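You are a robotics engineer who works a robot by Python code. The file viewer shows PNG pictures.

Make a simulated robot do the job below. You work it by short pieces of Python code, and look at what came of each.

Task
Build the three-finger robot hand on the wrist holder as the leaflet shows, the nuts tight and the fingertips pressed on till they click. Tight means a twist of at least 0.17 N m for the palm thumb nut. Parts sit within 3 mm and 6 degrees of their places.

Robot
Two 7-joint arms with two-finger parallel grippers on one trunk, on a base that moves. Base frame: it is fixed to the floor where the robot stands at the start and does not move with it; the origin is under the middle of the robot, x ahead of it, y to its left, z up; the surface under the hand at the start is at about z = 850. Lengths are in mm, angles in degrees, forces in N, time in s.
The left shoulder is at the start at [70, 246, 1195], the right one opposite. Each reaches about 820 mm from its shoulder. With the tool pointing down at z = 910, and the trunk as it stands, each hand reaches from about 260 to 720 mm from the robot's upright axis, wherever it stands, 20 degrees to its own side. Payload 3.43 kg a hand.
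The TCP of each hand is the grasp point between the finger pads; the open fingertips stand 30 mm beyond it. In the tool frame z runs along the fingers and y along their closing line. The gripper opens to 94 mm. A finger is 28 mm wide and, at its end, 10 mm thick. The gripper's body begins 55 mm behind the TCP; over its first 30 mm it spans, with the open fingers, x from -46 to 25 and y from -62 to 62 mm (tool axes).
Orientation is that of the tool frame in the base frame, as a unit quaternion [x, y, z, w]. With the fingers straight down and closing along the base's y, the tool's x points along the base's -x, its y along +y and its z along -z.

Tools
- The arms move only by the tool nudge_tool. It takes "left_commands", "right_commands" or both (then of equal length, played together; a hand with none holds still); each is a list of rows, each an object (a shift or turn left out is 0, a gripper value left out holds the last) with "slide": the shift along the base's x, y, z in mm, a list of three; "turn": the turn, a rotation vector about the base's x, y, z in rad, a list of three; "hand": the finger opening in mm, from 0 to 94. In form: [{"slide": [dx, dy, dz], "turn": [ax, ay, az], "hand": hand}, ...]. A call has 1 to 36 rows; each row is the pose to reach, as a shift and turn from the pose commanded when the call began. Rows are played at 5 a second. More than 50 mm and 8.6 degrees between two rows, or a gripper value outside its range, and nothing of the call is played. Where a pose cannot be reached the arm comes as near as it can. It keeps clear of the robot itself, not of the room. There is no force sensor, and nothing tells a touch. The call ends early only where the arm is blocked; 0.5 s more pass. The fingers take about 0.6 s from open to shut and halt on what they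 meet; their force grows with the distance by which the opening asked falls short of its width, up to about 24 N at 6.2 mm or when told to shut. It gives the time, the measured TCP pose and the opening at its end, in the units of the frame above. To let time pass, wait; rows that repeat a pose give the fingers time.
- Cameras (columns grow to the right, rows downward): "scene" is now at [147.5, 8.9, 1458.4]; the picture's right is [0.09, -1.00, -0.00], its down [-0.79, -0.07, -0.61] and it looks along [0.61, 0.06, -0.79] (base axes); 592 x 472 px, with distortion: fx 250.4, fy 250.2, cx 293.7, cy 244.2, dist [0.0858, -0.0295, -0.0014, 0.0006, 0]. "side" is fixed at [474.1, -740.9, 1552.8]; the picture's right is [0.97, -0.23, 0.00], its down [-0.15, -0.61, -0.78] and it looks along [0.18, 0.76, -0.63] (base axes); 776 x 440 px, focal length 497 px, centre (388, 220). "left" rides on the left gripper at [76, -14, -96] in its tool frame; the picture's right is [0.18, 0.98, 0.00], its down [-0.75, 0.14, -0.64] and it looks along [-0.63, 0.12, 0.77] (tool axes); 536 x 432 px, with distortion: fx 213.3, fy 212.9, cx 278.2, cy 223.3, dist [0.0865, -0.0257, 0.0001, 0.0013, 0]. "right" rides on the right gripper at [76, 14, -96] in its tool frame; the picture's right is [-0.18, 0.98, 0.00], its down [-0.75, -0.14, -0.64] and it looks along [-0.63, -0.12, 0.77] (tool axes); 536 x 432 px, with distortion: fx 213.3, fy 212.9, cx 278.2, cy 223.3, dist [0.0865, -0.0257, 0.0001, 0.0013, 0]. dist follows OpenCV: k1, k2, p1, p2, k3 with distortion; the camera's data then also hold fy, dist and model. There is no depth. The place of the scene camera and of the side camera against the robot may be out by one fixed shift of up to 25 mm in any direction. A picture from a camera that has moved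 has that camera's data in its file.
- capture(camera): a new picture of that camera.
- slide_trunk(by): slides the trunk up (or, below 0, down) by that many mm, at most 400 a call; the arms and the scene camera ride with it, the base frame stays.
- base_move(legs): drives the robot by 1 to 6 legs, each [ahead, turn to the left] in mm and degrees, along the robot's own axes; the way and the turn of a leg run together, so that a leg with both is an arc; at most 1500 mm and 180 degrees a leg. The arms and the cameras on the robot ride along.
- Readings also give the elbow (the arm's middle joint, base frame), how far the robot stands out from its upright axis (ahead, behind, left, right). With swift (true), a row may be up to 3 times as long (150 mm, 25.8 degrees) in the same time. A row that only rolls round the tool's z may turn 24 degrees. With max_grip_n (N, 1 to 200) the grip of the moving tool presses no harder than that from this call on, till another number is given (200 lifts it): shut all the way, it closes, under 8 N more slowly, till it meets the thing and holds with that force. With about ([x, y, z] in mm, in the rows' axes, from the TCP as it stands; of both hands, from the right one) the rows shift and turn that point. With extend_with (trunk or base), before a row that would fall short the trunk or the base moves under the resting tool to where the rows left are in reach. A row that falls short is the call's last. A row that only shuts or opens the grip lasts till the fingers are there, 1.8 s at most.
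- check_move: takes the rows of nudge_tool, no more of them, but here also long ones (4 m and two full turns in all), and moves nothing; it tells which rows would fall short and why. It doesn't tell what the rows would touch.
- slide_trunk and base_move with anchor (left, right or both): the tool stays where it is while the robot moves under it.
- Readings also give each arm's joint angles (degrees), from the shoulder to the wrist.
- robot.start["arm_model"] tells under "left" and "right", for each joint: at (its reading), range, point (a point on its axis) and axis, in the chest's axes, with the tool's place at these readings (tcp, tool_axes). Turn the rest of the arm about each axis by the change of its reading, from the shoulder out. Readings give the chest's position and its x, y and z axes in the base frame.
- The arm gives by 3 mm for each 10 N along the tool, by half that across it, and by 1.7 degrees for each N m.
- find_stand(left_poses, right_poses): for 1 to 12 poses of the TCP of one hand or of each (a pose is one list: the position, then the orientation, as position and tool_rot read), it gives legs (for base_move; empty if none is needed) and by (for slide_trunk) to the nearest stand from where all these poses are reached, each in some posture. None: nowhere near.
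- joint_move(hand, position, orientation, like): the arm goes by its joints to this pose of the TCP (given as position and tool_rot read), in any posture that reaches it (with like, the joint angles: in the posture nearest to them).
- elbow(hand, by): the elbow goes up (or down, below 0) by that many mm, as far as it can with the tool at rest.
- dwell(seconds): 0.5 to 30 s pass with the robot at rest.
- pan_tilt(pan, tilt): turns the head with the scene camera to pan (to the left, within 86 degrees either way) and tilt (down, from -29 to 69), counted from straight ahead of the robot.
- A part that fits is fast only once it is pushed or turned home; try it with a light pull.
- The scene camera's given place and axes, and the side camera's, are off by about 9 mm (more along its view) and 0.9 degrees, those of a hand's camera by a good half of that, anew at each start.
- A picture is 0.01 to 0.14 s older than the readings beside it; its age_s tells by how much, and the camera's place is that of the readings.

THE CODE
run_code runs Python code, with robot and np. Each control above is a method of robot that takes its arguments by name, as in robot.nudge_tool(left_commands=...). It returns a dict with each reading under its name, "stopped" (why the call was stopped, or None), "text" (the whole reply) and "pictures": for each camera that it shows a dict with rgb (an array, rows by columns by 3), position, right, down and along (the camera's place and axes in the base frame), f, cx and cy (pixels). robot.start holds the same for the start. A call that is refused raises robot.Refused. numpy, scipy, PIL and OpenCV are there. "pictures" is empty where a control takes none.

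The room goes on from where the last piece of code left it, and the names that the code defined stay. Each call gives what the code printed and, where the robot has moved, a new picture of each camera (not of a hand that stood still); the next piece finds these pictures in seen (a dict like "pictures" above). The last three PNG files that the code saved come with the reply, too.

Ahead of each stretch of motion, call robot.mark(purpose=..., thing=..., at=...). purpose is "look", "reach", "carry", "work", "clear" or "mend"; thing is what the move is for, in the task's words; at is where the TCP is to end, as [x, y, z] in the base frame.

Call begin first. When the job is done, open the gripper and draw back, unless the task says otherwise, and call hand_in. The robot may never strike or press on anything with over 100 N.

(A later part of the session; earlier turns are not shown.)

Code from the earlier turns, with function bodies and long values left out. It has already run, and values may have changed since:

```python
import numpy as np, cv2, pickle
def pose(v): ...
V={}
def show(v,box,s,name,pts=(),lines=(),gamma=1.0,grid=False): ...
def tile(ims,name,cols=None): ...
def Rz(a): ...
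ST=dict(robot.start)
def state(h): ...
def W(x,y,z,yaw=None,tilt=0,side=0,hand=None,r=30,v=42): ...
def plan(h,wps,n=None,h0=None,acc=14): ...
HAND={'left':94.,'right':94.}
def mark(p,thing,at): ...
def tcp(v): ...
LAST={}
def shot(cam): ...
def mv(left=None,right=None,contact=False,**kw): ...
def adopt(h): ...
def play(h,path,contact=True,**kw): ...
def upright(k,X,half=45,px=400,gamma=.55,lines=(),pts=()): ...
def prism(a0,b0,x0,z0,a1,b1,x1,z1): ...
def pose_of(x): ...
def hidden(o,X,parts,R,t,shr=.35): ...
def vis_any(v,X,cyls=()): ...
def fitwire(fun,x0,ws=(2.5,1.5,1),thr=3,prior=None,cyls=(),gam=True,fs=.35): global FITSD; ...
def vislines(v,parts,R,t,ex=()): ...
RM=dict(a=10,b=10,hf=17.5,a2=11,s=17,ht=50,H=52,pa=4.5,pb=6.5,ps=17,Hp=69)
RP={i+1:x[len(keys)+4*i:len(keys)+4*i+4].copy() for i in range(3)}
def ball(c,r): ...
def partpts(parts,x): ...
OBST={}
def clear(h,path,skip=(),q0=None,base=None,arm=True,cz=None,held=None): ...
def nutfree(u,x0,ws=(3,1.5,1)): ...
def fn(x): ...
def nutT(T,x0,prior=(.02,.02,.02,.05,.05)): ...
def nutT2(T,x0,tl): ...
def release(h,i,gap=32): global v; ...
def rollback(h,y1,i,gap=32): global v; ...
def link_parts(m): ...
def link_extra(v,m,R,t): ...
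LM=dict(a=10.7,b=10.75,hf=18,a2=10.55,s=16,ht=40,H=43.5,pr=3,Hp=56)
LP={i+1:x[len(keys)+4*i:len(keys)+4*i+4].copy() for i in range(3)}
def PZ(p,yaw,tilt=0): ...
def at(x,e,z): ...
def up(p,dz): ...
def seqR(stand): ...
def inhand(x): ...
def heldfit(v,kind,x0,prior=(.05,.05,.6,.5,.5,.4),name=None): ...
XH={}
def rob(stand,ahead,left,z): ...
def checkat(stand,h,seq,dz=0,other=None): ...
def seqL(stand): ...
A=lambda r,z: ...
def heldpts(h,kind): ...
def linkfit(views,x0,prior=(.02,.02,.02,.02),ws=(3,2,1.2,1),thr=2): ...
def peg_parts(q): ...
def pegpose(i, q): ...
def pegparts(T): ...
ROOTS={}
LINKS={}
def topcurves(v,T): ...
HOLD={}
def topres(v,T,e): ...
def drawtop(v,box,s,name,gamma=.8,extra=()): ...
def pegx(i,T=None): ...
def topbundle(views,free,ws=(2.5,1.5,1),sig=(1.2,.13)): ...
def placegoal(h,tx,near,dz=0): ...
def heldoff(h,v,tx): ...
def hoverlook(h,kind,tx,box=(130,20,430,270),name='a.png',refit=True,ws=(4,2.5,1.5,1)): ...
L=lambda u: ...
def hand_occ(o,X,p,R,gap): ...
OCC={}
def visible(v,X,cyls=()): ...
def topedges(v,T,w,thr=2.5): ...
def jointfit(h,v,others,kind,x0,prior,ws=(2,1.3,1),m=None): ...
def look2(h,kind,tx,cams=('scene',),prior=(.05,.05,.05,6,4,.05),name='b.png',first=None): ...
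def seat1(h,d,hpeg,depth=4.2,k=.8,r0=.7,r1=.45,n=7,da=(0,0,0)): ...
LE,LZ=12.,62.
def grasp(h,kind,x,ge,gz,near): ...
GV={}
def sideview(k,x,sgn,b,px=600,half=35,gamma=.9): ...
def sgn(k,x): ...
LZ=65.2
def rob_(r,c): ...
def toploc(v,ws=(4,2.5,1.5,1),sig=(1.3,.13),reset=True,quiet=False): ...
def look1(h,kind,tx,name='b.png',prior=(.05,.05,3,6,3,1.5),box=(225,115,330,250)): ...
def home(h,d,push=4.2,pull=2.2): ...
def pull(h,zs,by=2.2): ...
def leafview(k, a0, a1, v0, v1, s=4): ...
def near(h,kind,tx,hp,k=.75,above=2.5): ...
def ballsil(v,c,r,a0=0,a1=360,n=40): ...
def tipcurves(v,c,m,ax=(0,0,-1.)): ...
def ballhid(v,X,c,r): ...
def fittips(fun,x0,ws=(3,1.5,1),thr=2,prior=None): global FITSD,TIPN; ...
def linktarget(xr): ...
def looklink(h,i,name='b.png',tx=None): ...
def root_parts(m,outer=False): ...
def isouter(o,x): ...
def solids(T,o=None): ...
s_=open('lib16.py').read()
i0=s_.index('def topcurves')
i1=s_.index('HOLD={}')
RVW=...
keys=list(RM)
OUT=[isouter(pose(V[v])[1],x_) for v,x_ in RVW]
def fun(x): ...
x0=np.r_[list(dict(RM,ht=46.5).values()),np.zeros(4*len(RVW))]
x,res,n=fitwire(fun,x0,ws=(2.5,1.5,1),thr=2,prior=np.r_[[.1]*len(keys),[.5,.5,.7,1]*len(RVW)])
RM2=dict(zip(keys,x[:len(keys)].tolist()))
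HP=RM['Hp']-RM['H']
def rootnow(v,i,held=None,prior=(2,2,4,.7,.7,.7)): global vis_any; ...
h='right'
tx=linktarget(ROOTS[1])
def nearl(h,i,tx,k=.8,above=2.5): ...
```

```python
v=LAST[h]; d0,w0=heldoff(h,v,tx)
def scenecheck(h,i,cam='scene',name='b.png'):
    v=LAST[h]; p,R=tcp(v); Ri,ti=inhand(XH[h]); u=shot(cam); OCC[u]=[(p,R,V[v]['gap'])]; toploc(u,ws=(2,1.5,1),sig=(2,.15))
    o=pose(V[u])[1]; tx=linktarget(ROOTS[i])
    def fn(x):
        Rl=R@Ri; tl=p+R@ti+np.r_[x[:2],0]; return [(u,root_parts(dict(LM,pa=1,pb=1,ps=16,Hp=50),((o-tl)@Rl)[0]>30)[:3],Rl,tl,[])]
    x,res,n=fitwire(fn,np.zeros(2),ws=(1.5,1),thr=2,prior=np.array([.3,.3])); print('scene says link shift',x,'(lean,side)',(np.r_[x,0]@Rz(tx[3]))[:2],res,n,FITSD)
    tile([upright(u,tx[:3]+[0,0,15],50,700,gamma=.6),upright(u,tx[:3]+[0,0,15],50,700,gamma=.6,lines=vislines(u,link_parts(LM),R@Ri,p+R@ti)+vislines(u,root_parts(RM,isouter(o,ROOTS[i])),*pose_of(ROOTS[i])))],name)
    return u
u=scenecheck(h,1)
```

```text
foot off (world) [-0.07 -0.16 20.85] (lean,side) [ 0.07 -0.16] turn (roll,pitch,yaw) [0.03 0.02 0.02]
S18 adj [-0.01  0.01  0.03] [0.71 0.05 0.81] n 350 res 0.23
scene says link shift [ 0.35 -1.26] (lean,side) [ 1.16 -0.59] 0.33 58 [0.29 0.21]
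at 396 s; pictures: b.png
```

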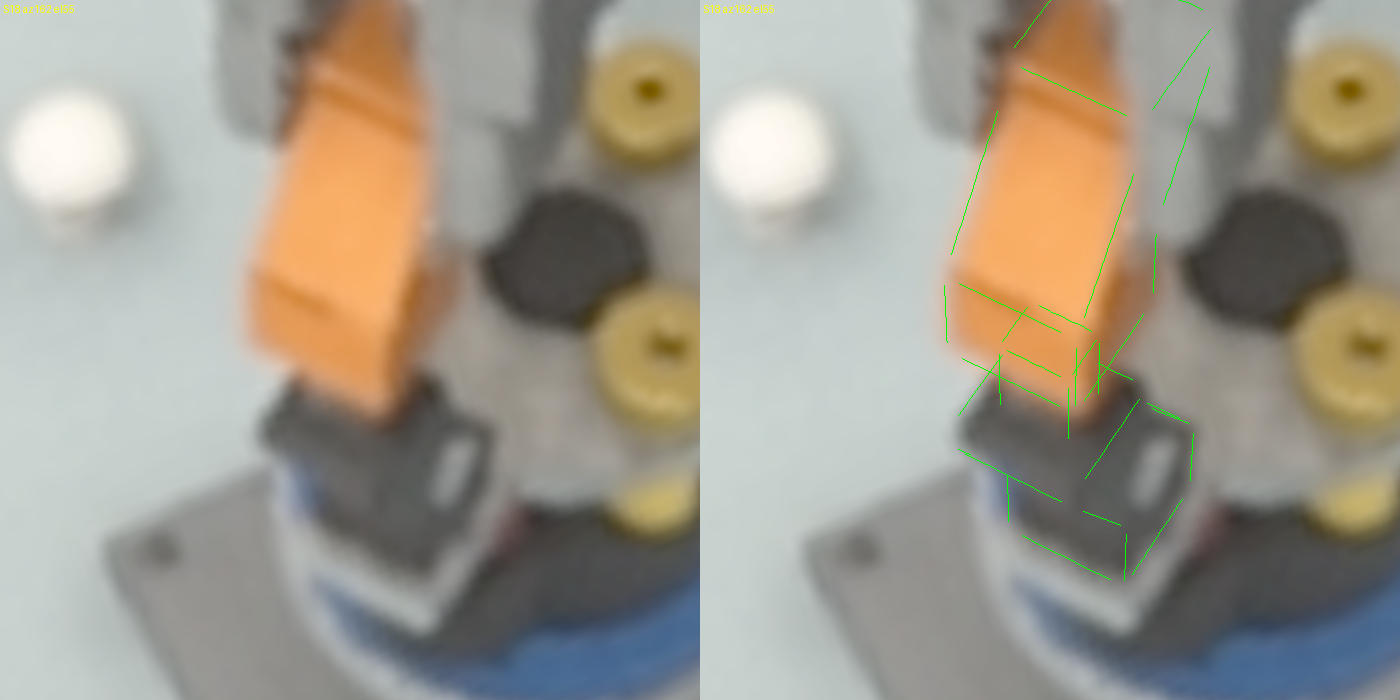

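```python
dd=Rz(tx[3])@[0.3,-0.45,0]; dd[2]=20.5
mark('work','orange link',placegoal(h,tx,-47.5))
adopt(h); seat1(h,dd,HP,depth=4.2,k=.9)
d,w,t2=looklink(h,1); heldoff(h,LAST[h],tx)
```

```text
adopted [ 619.03 -166.19 1127.42  -47.56    0.05    0.05]
R65  [ 619.15 -165.72 1119.93  -47.56    0.05    0.05] dev [-1.18 -0.61 -0.91] [-0.02 -0.03 -0.  ] gap 20.9 q [117  39  81 114  77 108 -92] cz 1196.7 t 398.5
R65 adj [-0.01  0.09  0.01] [0.49 0.71 0.92] n 74 res 0.22 tcp [ 618.32 -165.62 1119.89] [-47.54   0.03  -0.02]
bias [-0.76  1.11  0.89] mean [0.18 1.19 0.51]
held link [12.33 -0.19 64.48  0.02 -0.02  0.02] 0.29 103 sd [0.11 0.09 0.12 0.06 0.11 0.17]
  root 1 [-0.13 -0.08 -0.    0.03 -0.41  0.36] 0.17 40 top shift [ 0.18  0.28 -0.02]
  foot off (world) [-1.04  0.09 13.35] (lean,side) [-0.75 -0.83] turn (roll,pitch,yaw) [0.51 0.1  0.  ]
  foot off (world) [-0.85  0.37 13.33] (lean,side) [-0.85 -0.38] turn (roll,pitch,yaw) [-0.03  0.04  0.04]
at 399 s; pictures: scene, right, side, b.png
```

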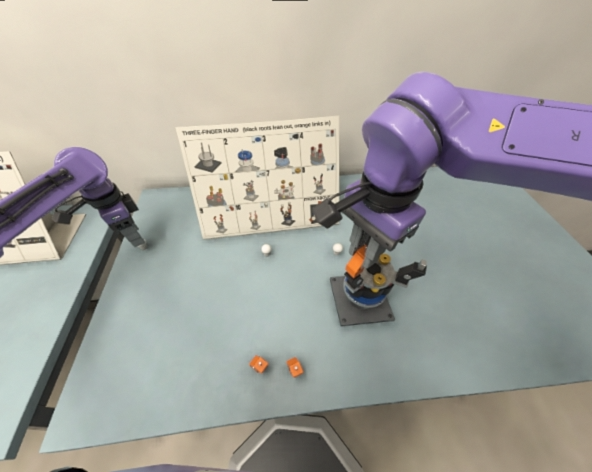

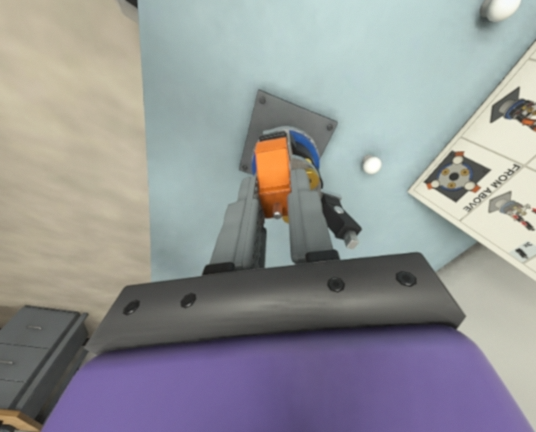

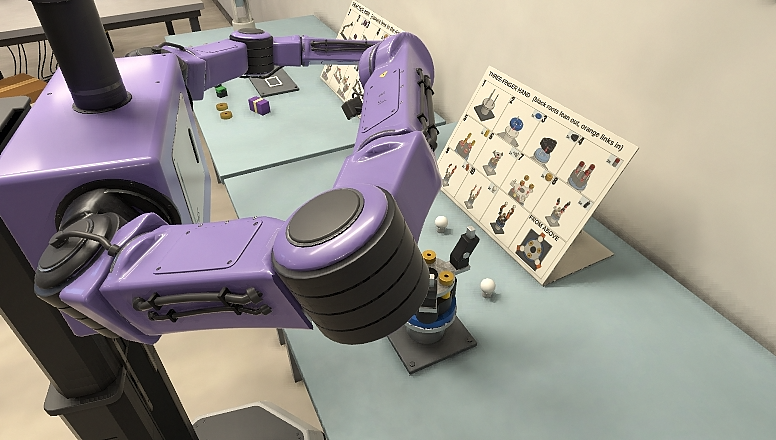

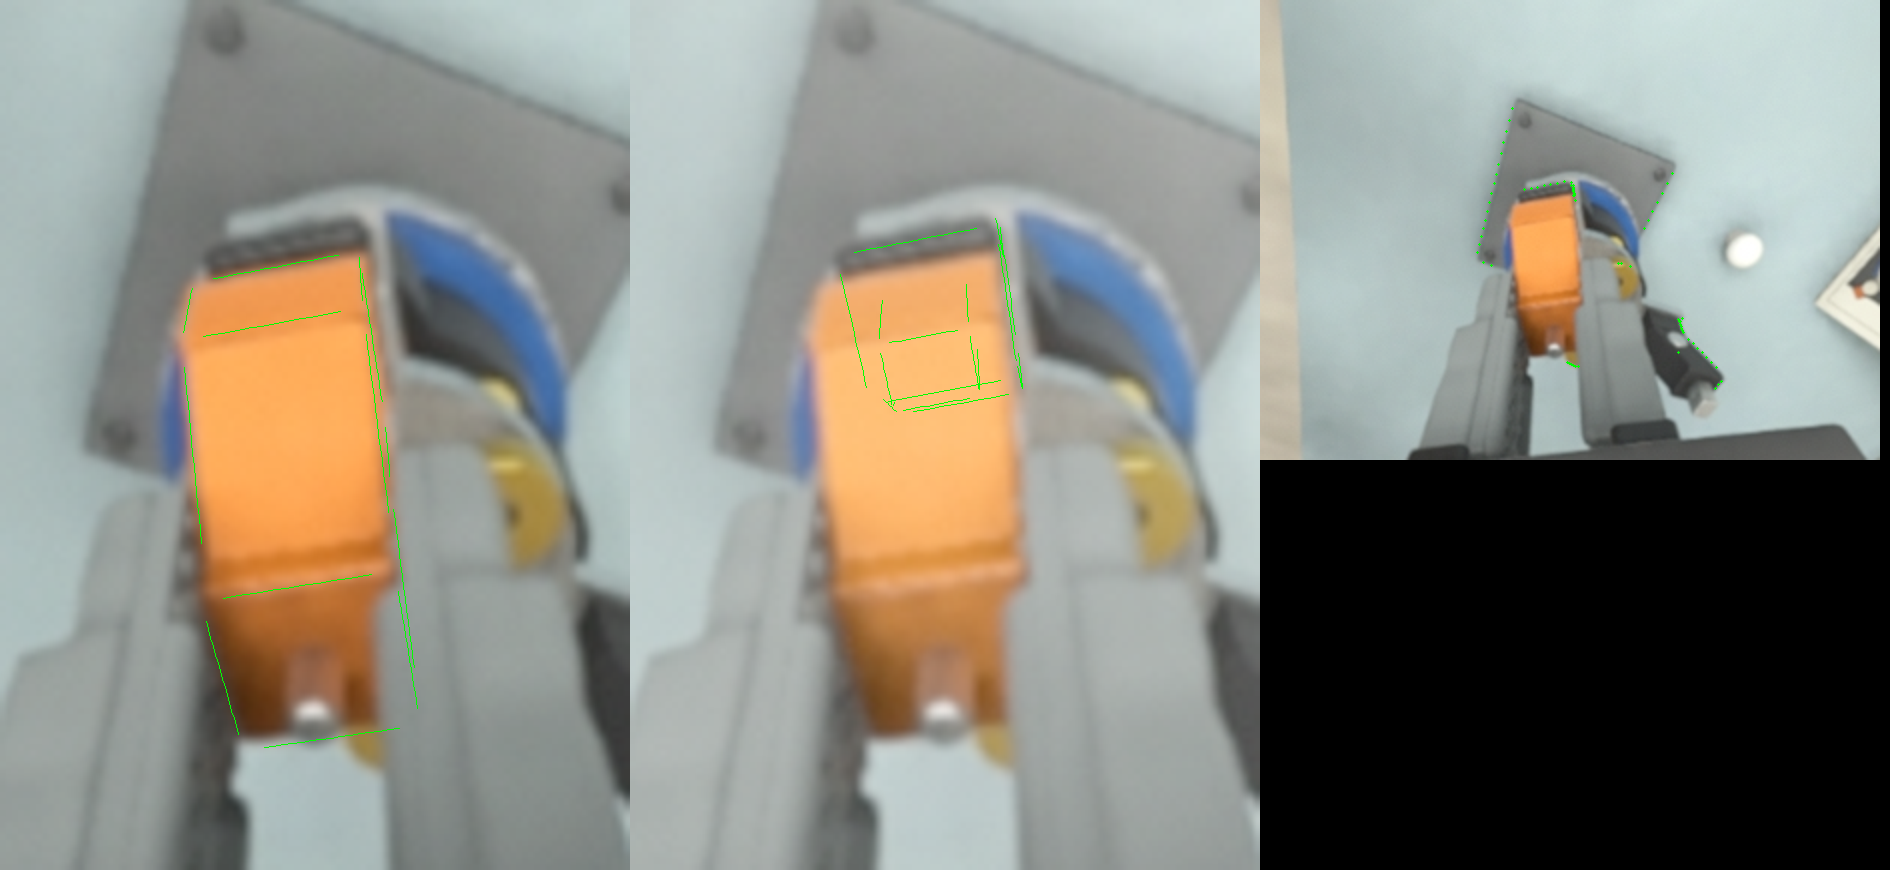

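```python
zs=home(h,np.array([0,0,13.2]),push=2.8)
d,w,t2=looklink(h,1); heldoff(h,LAST[h],tx); print(zs)
```

```text
R66  [ 619.15 -165.72 1103.93  -47.56    0.05    0.05] dev [-0.06 -1.14  3.62] [ 0.01 -0.2   0.  ] gap 20.9 q [115  39  81 115  76 107 -91] cz 1196.0 t 399.8
R66 adj [0.01 0.07 0.03] [-0.78  1.34  0.51] n 59 res 0.14 tcp [ 618.23 -165.48 1108.  ] [-47.53   0.12   0.16]
bias [-0.86  1.26  5.01] mean [-0.03  1.2   1.41]
held link [12.05  0.13 64.53  0.03 -0.26 -0.28] 0.29 92 sd [0.12 0.11 0.13 0.07 0.16 0.22]
  root 1 [ 0.01  0.01  0.   -0.02 -0.02  0.03] 0.02 11 top shift [0.04 0.03 0.  ]
  foot off (world) [-0.77  0.54  1.42] (lean,side) [-0.92 -0.2 ] turn (roll,pitch,yaw) [ 0.18 -0.06  0.07]
  foot off (world) [-0.73  0.57  1.42] (lean,side) [-0.92 -0.15] turn (roll,pitch,yaw) [ 0.15 -0.06  0.05]
1106.7336254569898
at 400 s; pictures: scene, right, side, b.png
```

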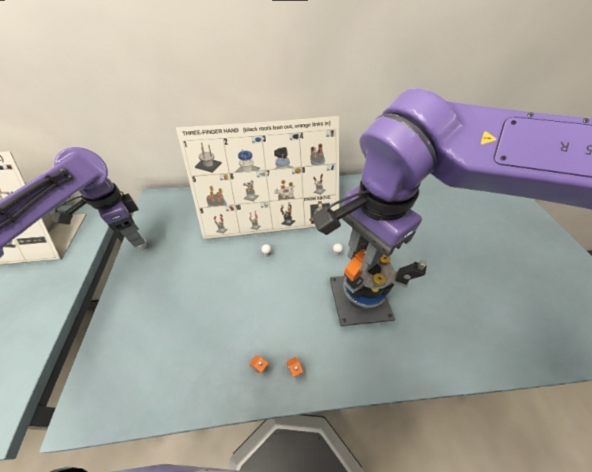

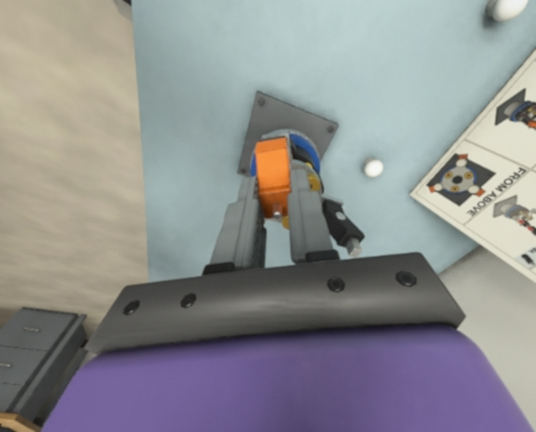

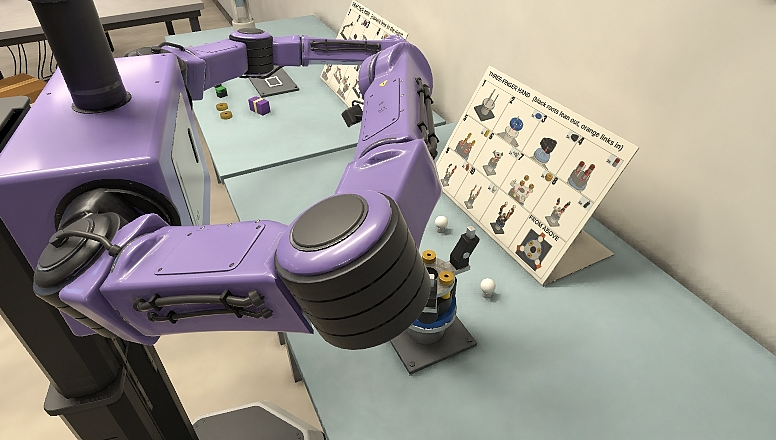

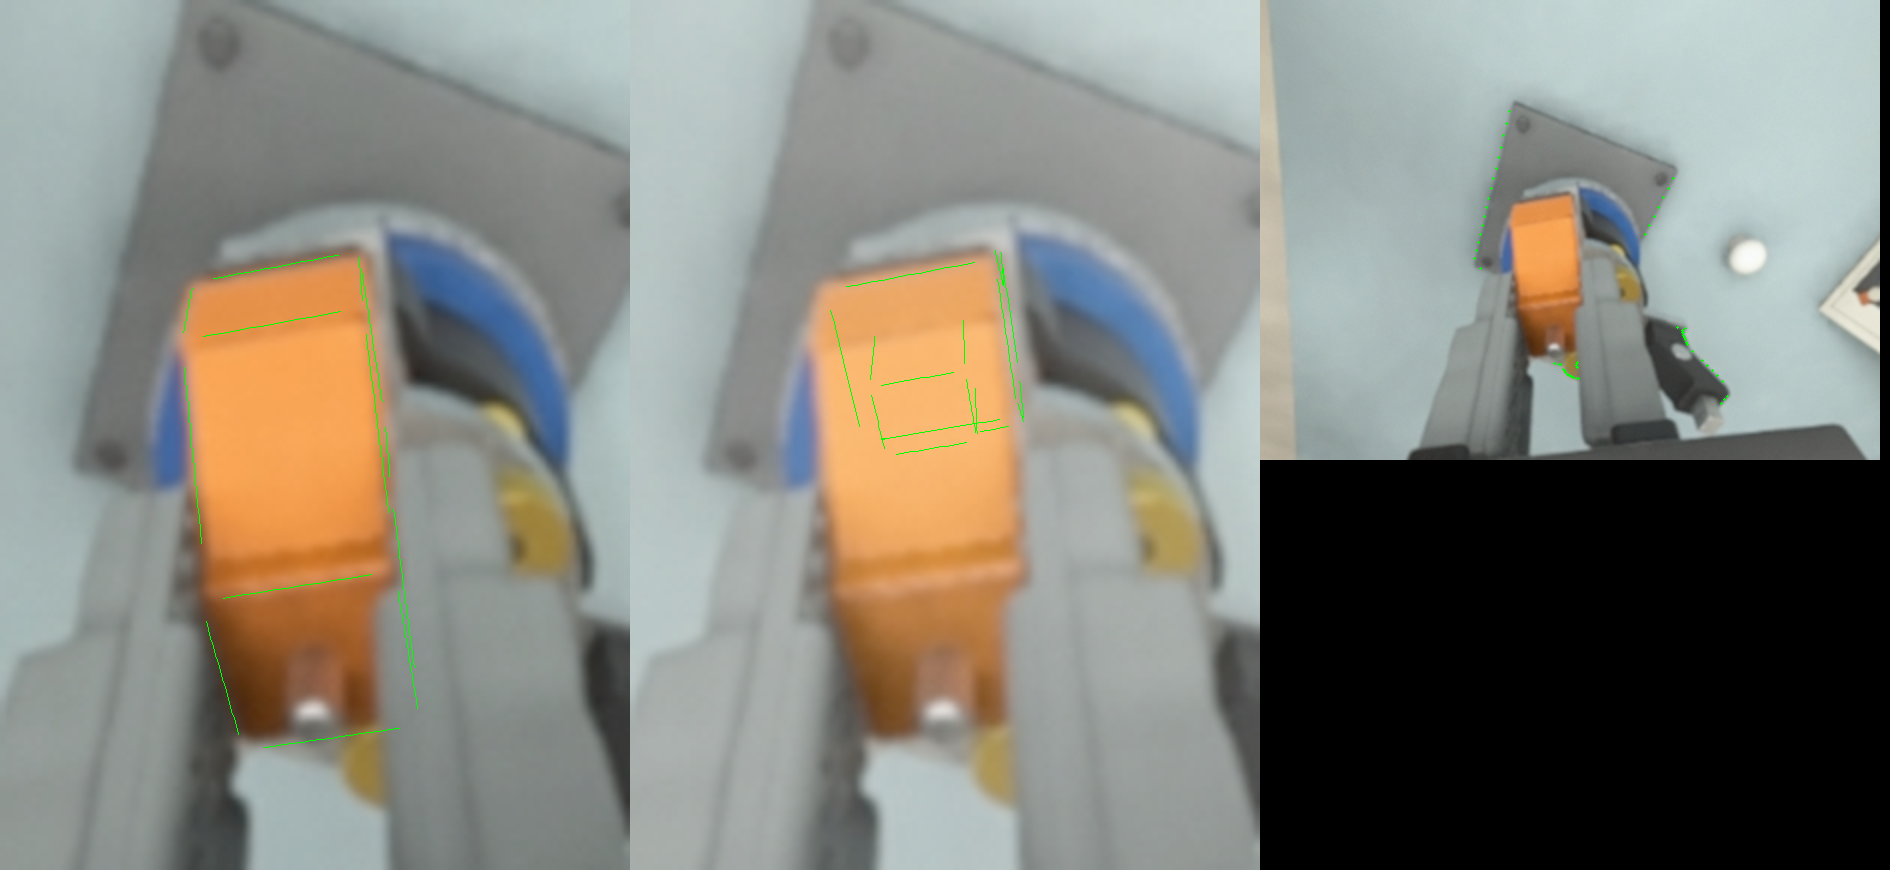

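```python
def release(h,zs,w=36):
    s0=state(h); a=list(s0[3:]); play(h,[[*s0[:2],zs+.3,*a,0],[*s0[:2],zs+.6,*a,w*.7],[*s0[:2],zs+.6,*a,w]])
LINKS[1]=np.r_[tx[:2],1042.6,tx[3]]; OBST['L1']=np.vstack([partpts(link_parts(LM),LINKS[1]),np.linspace(at(LINKS[1],16.1,46),at(LINKS[1],16.1,58),5)])
s0=state(h); g=at(LP[1],LE,LZ)
wp=[W(*s0[:2],1152,s0[3],hand=38,r=16,v=30),W(540,-70,1140,-75,hand=42,r=70),W(g[0],g[1],1010,LP[1][3],hand=44,r=50),W(g[0],g[1],953,LP[1][3],hand=44,v=26)]
HAND[h]=36; P=plan(h,wp); P=P[P[:,2]>0]; clear(h,P); HAND[h]=0
r=mv(right=wp,check=True); print(r['text'][:200], len(P))
```

```text
{'o1': (27.8, 14), 'o2': (48.3, 14), 'R1': (26.2, 0), 'L1': (7.4, 0)}
q end [ 93.   3.  79. 113.  60.  95.  22.   0.] max ik err 0.0
15 rows; every row is in reach
every row is in reach 15
at 400 s; pictures: scene, side
```

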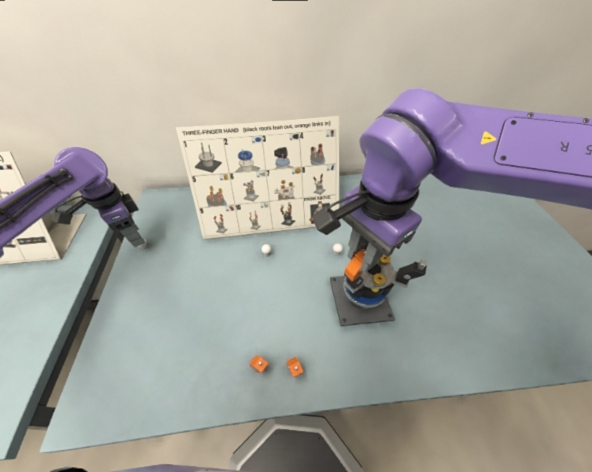

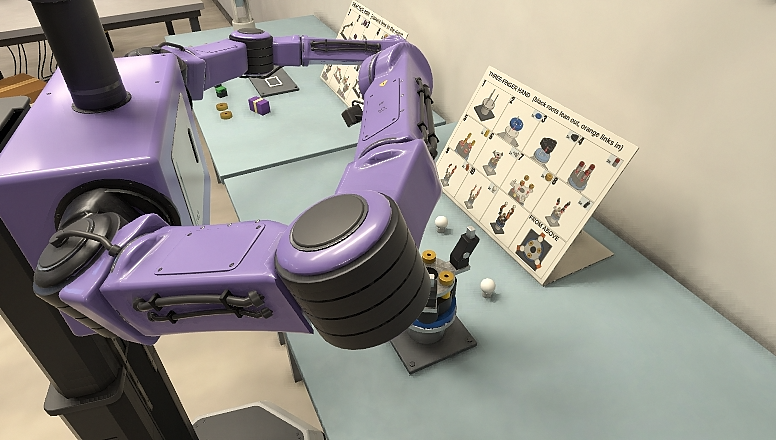

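```python
mark('clear','orange link',[*s0[:2],1152]); release(h,1107.2)
mark('reach','orange link',[g[0],g[1],953]); mv(right=wp)
v=LAST[h]; x=linkfit([v],LP[1],prior=(.02,.02,1.5,.02)); print(x-LP[1]); p,R=tcp(v)
u=shot('scene'); OCC[u]=[(p,R,44)]; toploc(u,ws=(2,1.5,1),sig=(2,.15)); u2=shot('side')
tile([upright(v,at(x,8,25),45,560,gamma=.9,lines=vislines(v,link_parts(LM),*pose_of(x),link_extra(v,LM,*pose_of(x)))),upright(u,LINKS[1][:3]+[0,0,5],60,560,gamma=.7,lines=vislines(u,link_parts(LM),*pose_of(LINKS[1]))),upright(u2,LINKS[1][:3]+[0,0,5],60,560,gamma=.7)],'a.png')
```

```text
R67  [ 619.15 -165.72 1107.8   -47.56    0.05    0.05] dev [-1.3  -1.87 -1.17] [-0.08 -0.04  0.06] gap 35.9 q [115  39  80 115  77 107 -91] cz 1196.9 t 400.9
R68  [ 475.72    8.92  951.53 -119.07    0.19   -0.02] dev [ 0.5   0.   -1.68] [-0.17  0.13  0.19] gap 42.7 q [ 93   3  79 113  60  95  22] cz 1196.4 t 404.4
link [ 480.14   18.37  848.19 -119.43] 0.33 118 sd [0.13 0.12 0.28 0.39]
[-1.   -1.01  0.11 -0.2 ]
S19 adj [ 0.01 -0.06  0.  ] [-0.11  0.32  0.75] n 201 res 0.31
at 404 s; pictures: scene, right, side, a.png
```

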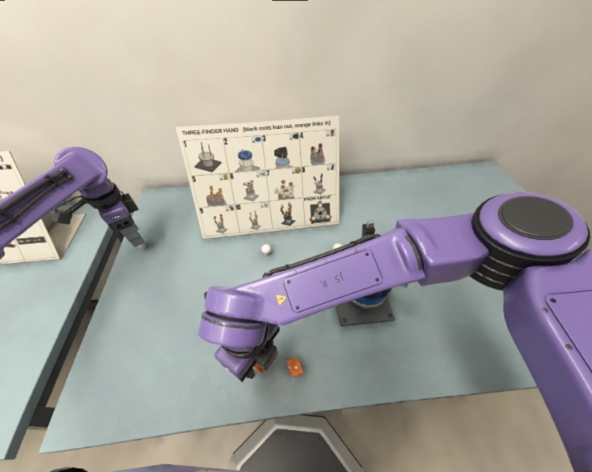

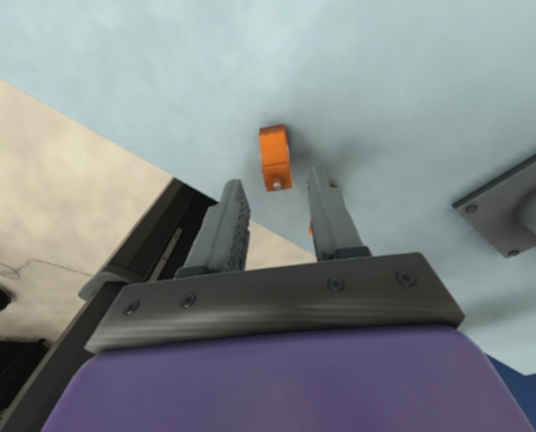

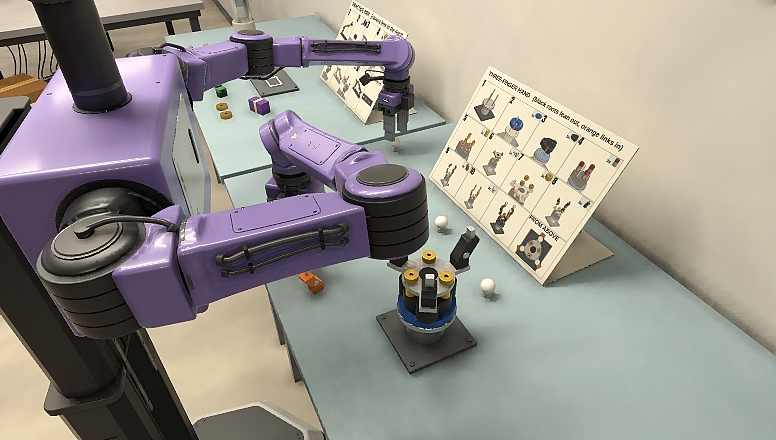

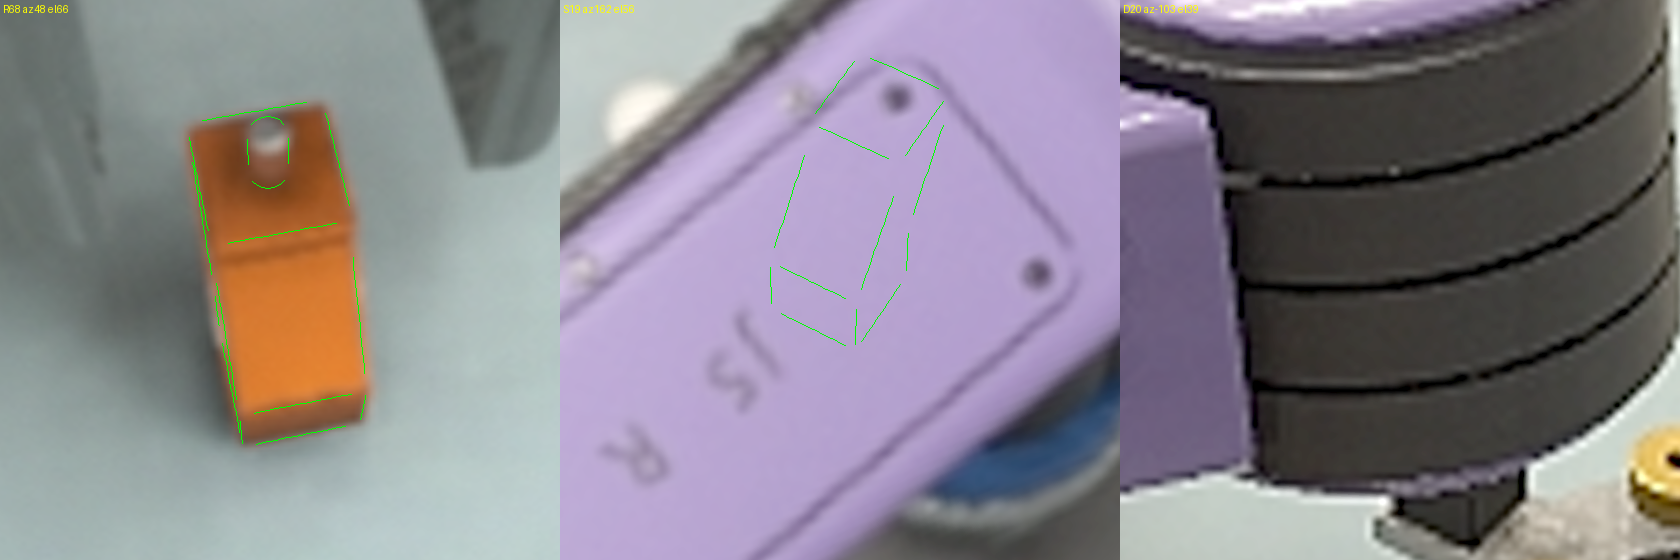

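```python
x[2]=848.2; x[3]=(x[3]+LP[1][3])/2; LP[1]=x
mark('reach','orange link',at(x,LE,LZ)); grasp(h,'link',x,LE,LZ,-119); print(XH[h], ST['right_finger_gap'])
tile([show(GV[h][0]+'t',(225,115,330,250),6,None,gamma=.9,lines=vislines(GV[h][0]+'t',link_parts(LM),*inhand(XH[h]))),show('R63t',(225,115,330,250),6,None,gamma=.9)],'a.png')
```

```text
R69  [ 473.05    7.96  912.58 -119.5    -0.07   -0.16] dev [-1.72  0.06 -1.17] [ 0.21  0.16 -0.25] gap 42.7 q [ 89   2  75 112  56  91  25] cz 1196.4 t 405.8
link [ 480.9    19.13  848.23 -119.89] 0.37 127 sd [0.14 0.17 0.27 0.35]
foot in tool [13.51  1.5  64.36] yaw diff -0.3923076770738305
R70  [ 473.05    7.96  912.58 -119.5    -0.07   -0.16] dev [-0.37 -0.31  0.02] [ 0.06  0.07 -0.07] gap 21.1 q [ 89   2  75 112  56  91  25] cz 1196.1 t 406.5
held link [13.55  0.34 64.35 -0.   -0.46 -0.89] 0.29 109 sd [0.1  0.12 0.06 0.06 0.18 0.19]
[13.55  0.34 64.35 -0.   -0.46 -0.89] 21.1
at 407 s; pictures: scene, right, side, a.png
```

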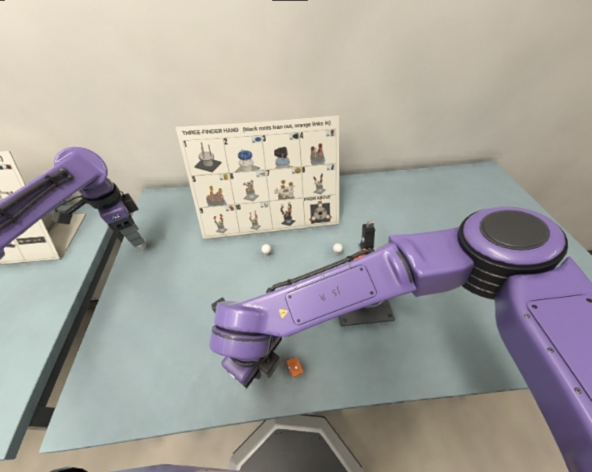

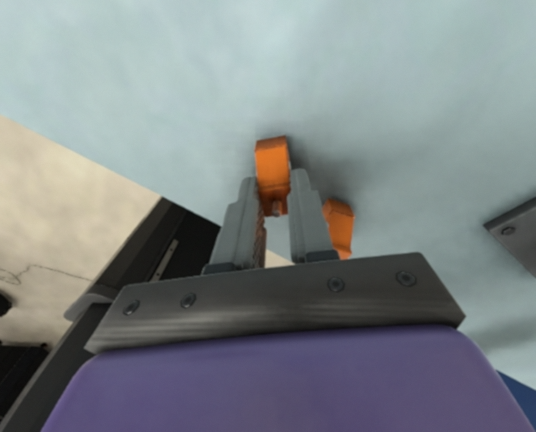

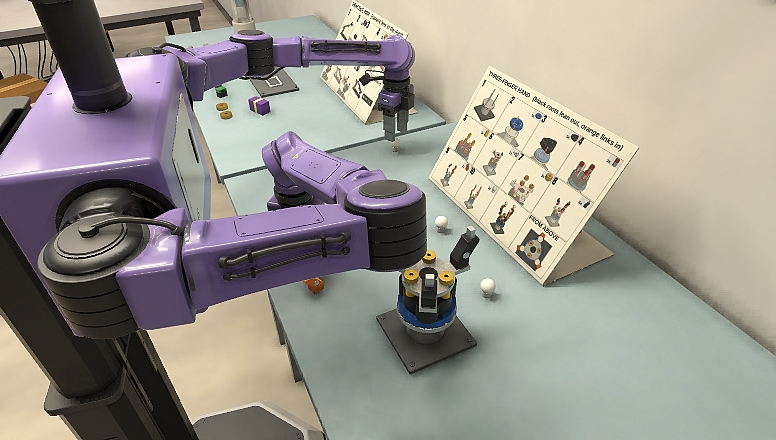

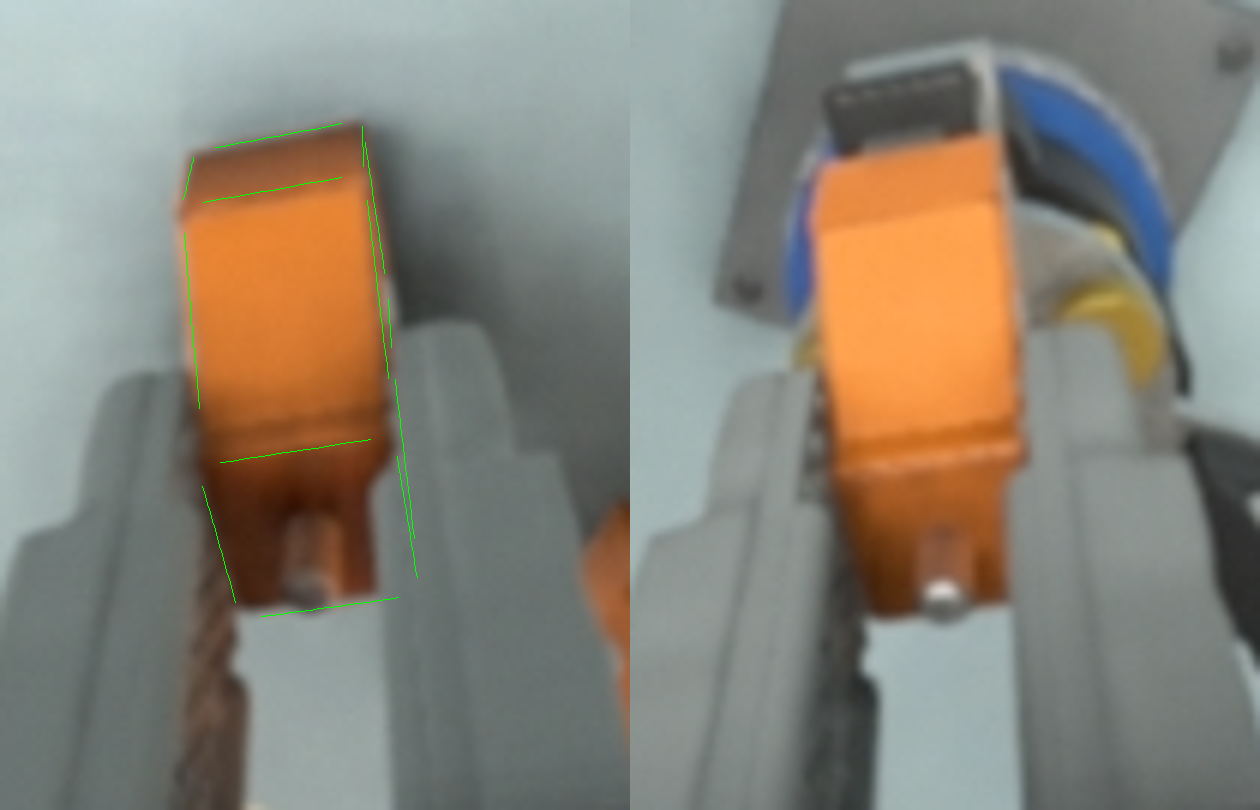

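```python
print(ST['right_elbow'] if 'right_elbow' in ST else [k for k in ST if 'lbow' in k])
OBST.pop('o1',None); XH[h][4:6]=[0,-0.2]; XH[h][1]=0
tx=linktarget(ROOTS[0]); q=placegoal(h,tx,-167,HP+15); print(q); s0=state(h)
wp=[W(*s0[:2],975,s0[3],r=35,v=26),W(560,-15,1110,-135,r=70,v=38),W(700,-105,1158,-160,r=60,v=38),W(q[0],q[1],q[2]+10,*q[3:],r=10,v=26),W(*q,v=12)]
P=plan(h,wp); clear(h,P,held=heldpts(h,'link')); r=mv(right=wp,check=True); print(r['text'][:100],len(P))
```

```text
[570.1, -305.6, 1182.3]
[ 716.46 -198.12 1138.57 -167.59   -0.2     0.  ]
{'table': (8.2, 0), 'o2': (42.0, 0), 'R0': (16.2, 16)}
q end [113.  35.  83.  92.  69. 117.   7.   0.] max ik err 0.0
17 rows; every row is in reach
every row is in reach 17
at 407 s; pictures: scene, side
```

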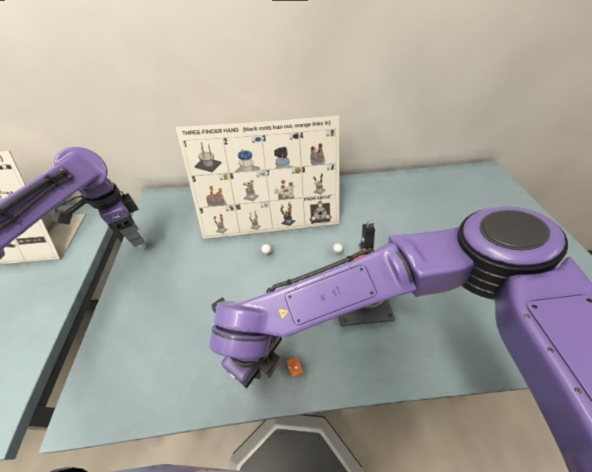

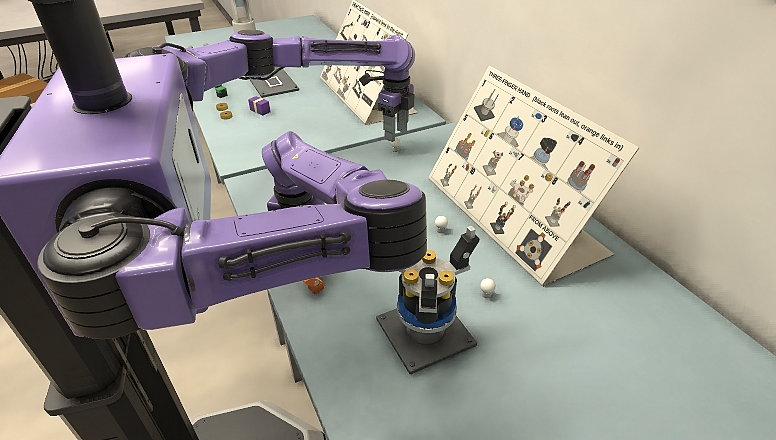

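```python
mark('carry','orange link',placegoal(h,tx,-167)); mv(right=wp); d,w,t2=looklink(h,0); heldoff(h,LAST[h],tx)
```

```text
R71  [ 716.42 -198.97 1138.96 -167.41   -0.09    0.06] dev [-0.05 -0.99  0.44] [-0.09  0.11  0.21] gap 21.1 q [112  36  83  94  69 117   7] cz 1197.2 t 410.4
R71 adj [-0.02  0.04 -0.04] [ 0.59 -0.6   0.83] n 92 res 0.25 tcp [ 716.93 -199.56 1139.85] [-167.45   -0.04    0.07]
bias [-0.22 -0.38 -0.08] mean [-0.06  0.94  1.16]
held link [14.1   0.4  64.35 -0.   -0.69 -0.25] 0.2 99 sd [0.1  0.09 0.11 0.06 0.15 0.18]
  root 0 [-0.03  1.13  0.   -0.08  1.48 -0.18] 0.13 48 top shift [-0.19 -0.22  0.12]
  foot off (world) [ 0.5  -1.3  33.33] (lean,side) [-0.5   0.55] turn (roll,pitch,yaw) [ 1.48 -0.65  0.22]
  foot off (world) [ 0.31 -1.52 33.46] (lean,side) [0.02 1.55] turn (roll,pitch,yaw) [ 0.07 -0.16  0.14]
at 410 s; pictures: scene, right, side, b.png
```

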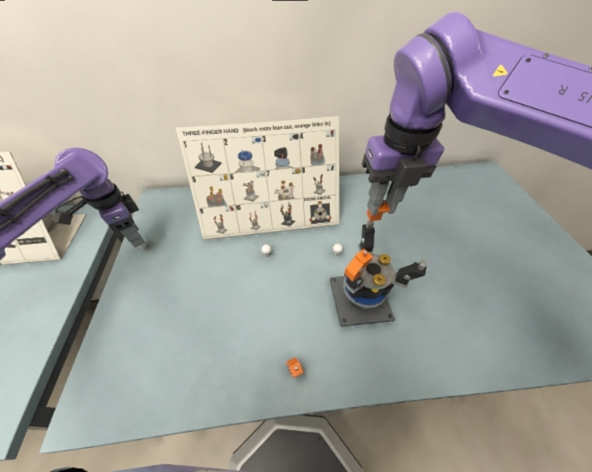

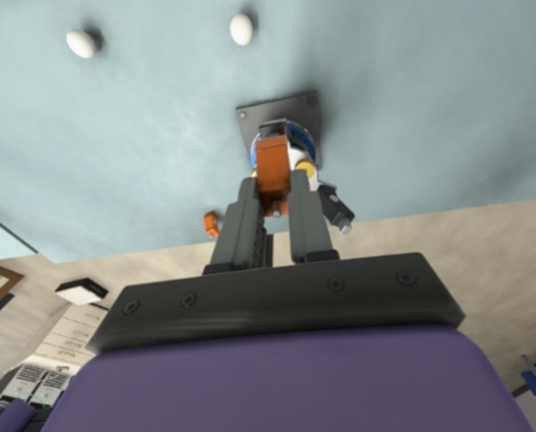

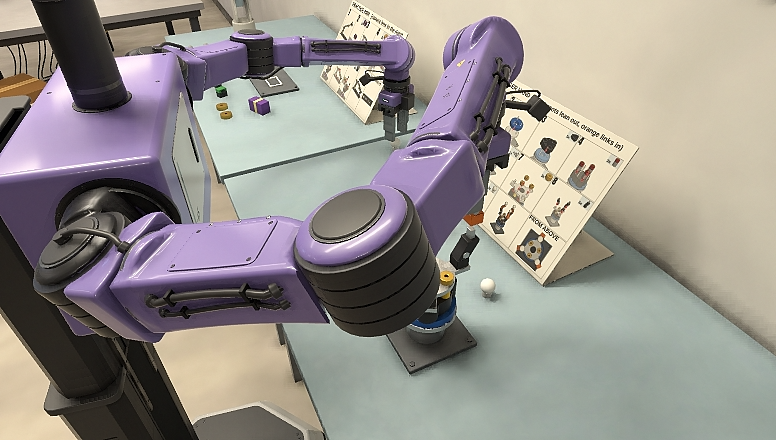

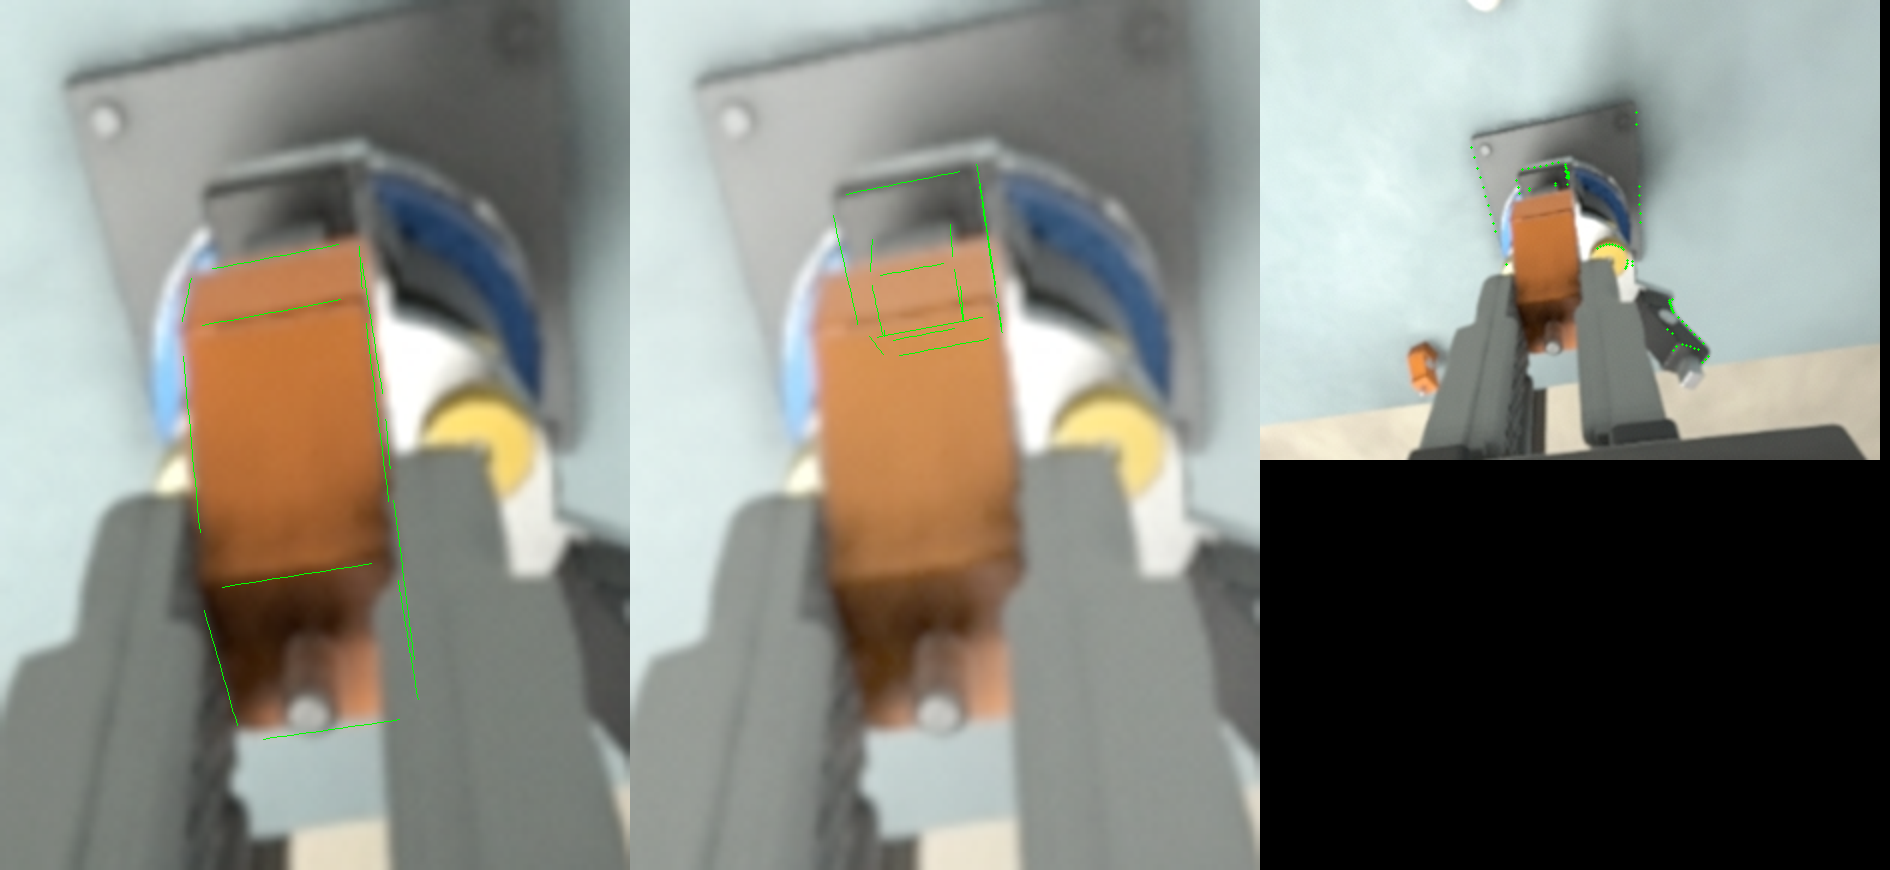

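```python
XH[h][:2]=[13.95,0.1]
d,w,t2=nearl(h,0,tx,k=.8); heldoff(h,LAST[h],tx)
u=scenecheck(h,0,name='c.png'); u2=scenecheck(h,0,cam='side',name='a.png')
```

```text
adopted [ 716.93 -199.56 1139.85 -167.45   -0.04    0.07]
R72  [ 716.23 -198.4  1126.07 -167.59   -0.2     0.  ] dev [ 0.15  0.52 -0.04] [-0.1  -0.2  -0.26] gap 21.1 q [111  36  83  95  68 115   9] cz 1197.2 t 411.5
R72 adj [-0.02  0.03 -0.02] [ 0.94 -0.56  0.8 ] n 68 res 0.23 tcp [ 717.25 -198.44 1126.88] [-167.88   -0.34    0.15]
bias [ 0.8  -0.43  0.73] mean [0.06 0.74 1.1 ]
held link [14.03  0.53 64.36 -0.   -0.84 -0.55] 0.2 98 sd [0.11 0.09 0.12 0.06 0.16 0.24]
  root 0 [-0.03  1.02  0.   -0.14  1.17 -0.11] 0.11 29 top shift [-0.12 -0.07  0.09]
  foot off (world) [ 1.52 -0.47 20.47] (lean,side) [-1.51  0.39] turn (roll,pitch,yaw) [ 1.28 -0.22 -0.14]
  foot off (world) [ 1.4  -0.54 20.56] (lean,side) [-1.25  0.83] turn (roll,pitch,yaw) [ 0.15  0.14 -0.28]
S20 adj [-0.02  0.05 -0.07] [1.04 0.75 1.38] n 532 res 0.22
scene says link shift [-0.66  0.49] (lean,side) [ 0.54 -0.62] 0.14 64 [0.24 0.19]
D21 adj [ 0.04  0.02 -0.08] [-0.5  -0.54  1.04] n 358 res 0.3
scene says link shift [-0.63  0.06] (lean,side) [ 0.6  -0.19] 0.19 44 [0.18 0.28]
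at 411 s; pictures: scene, right, side, b.png, c.png, a.png
```

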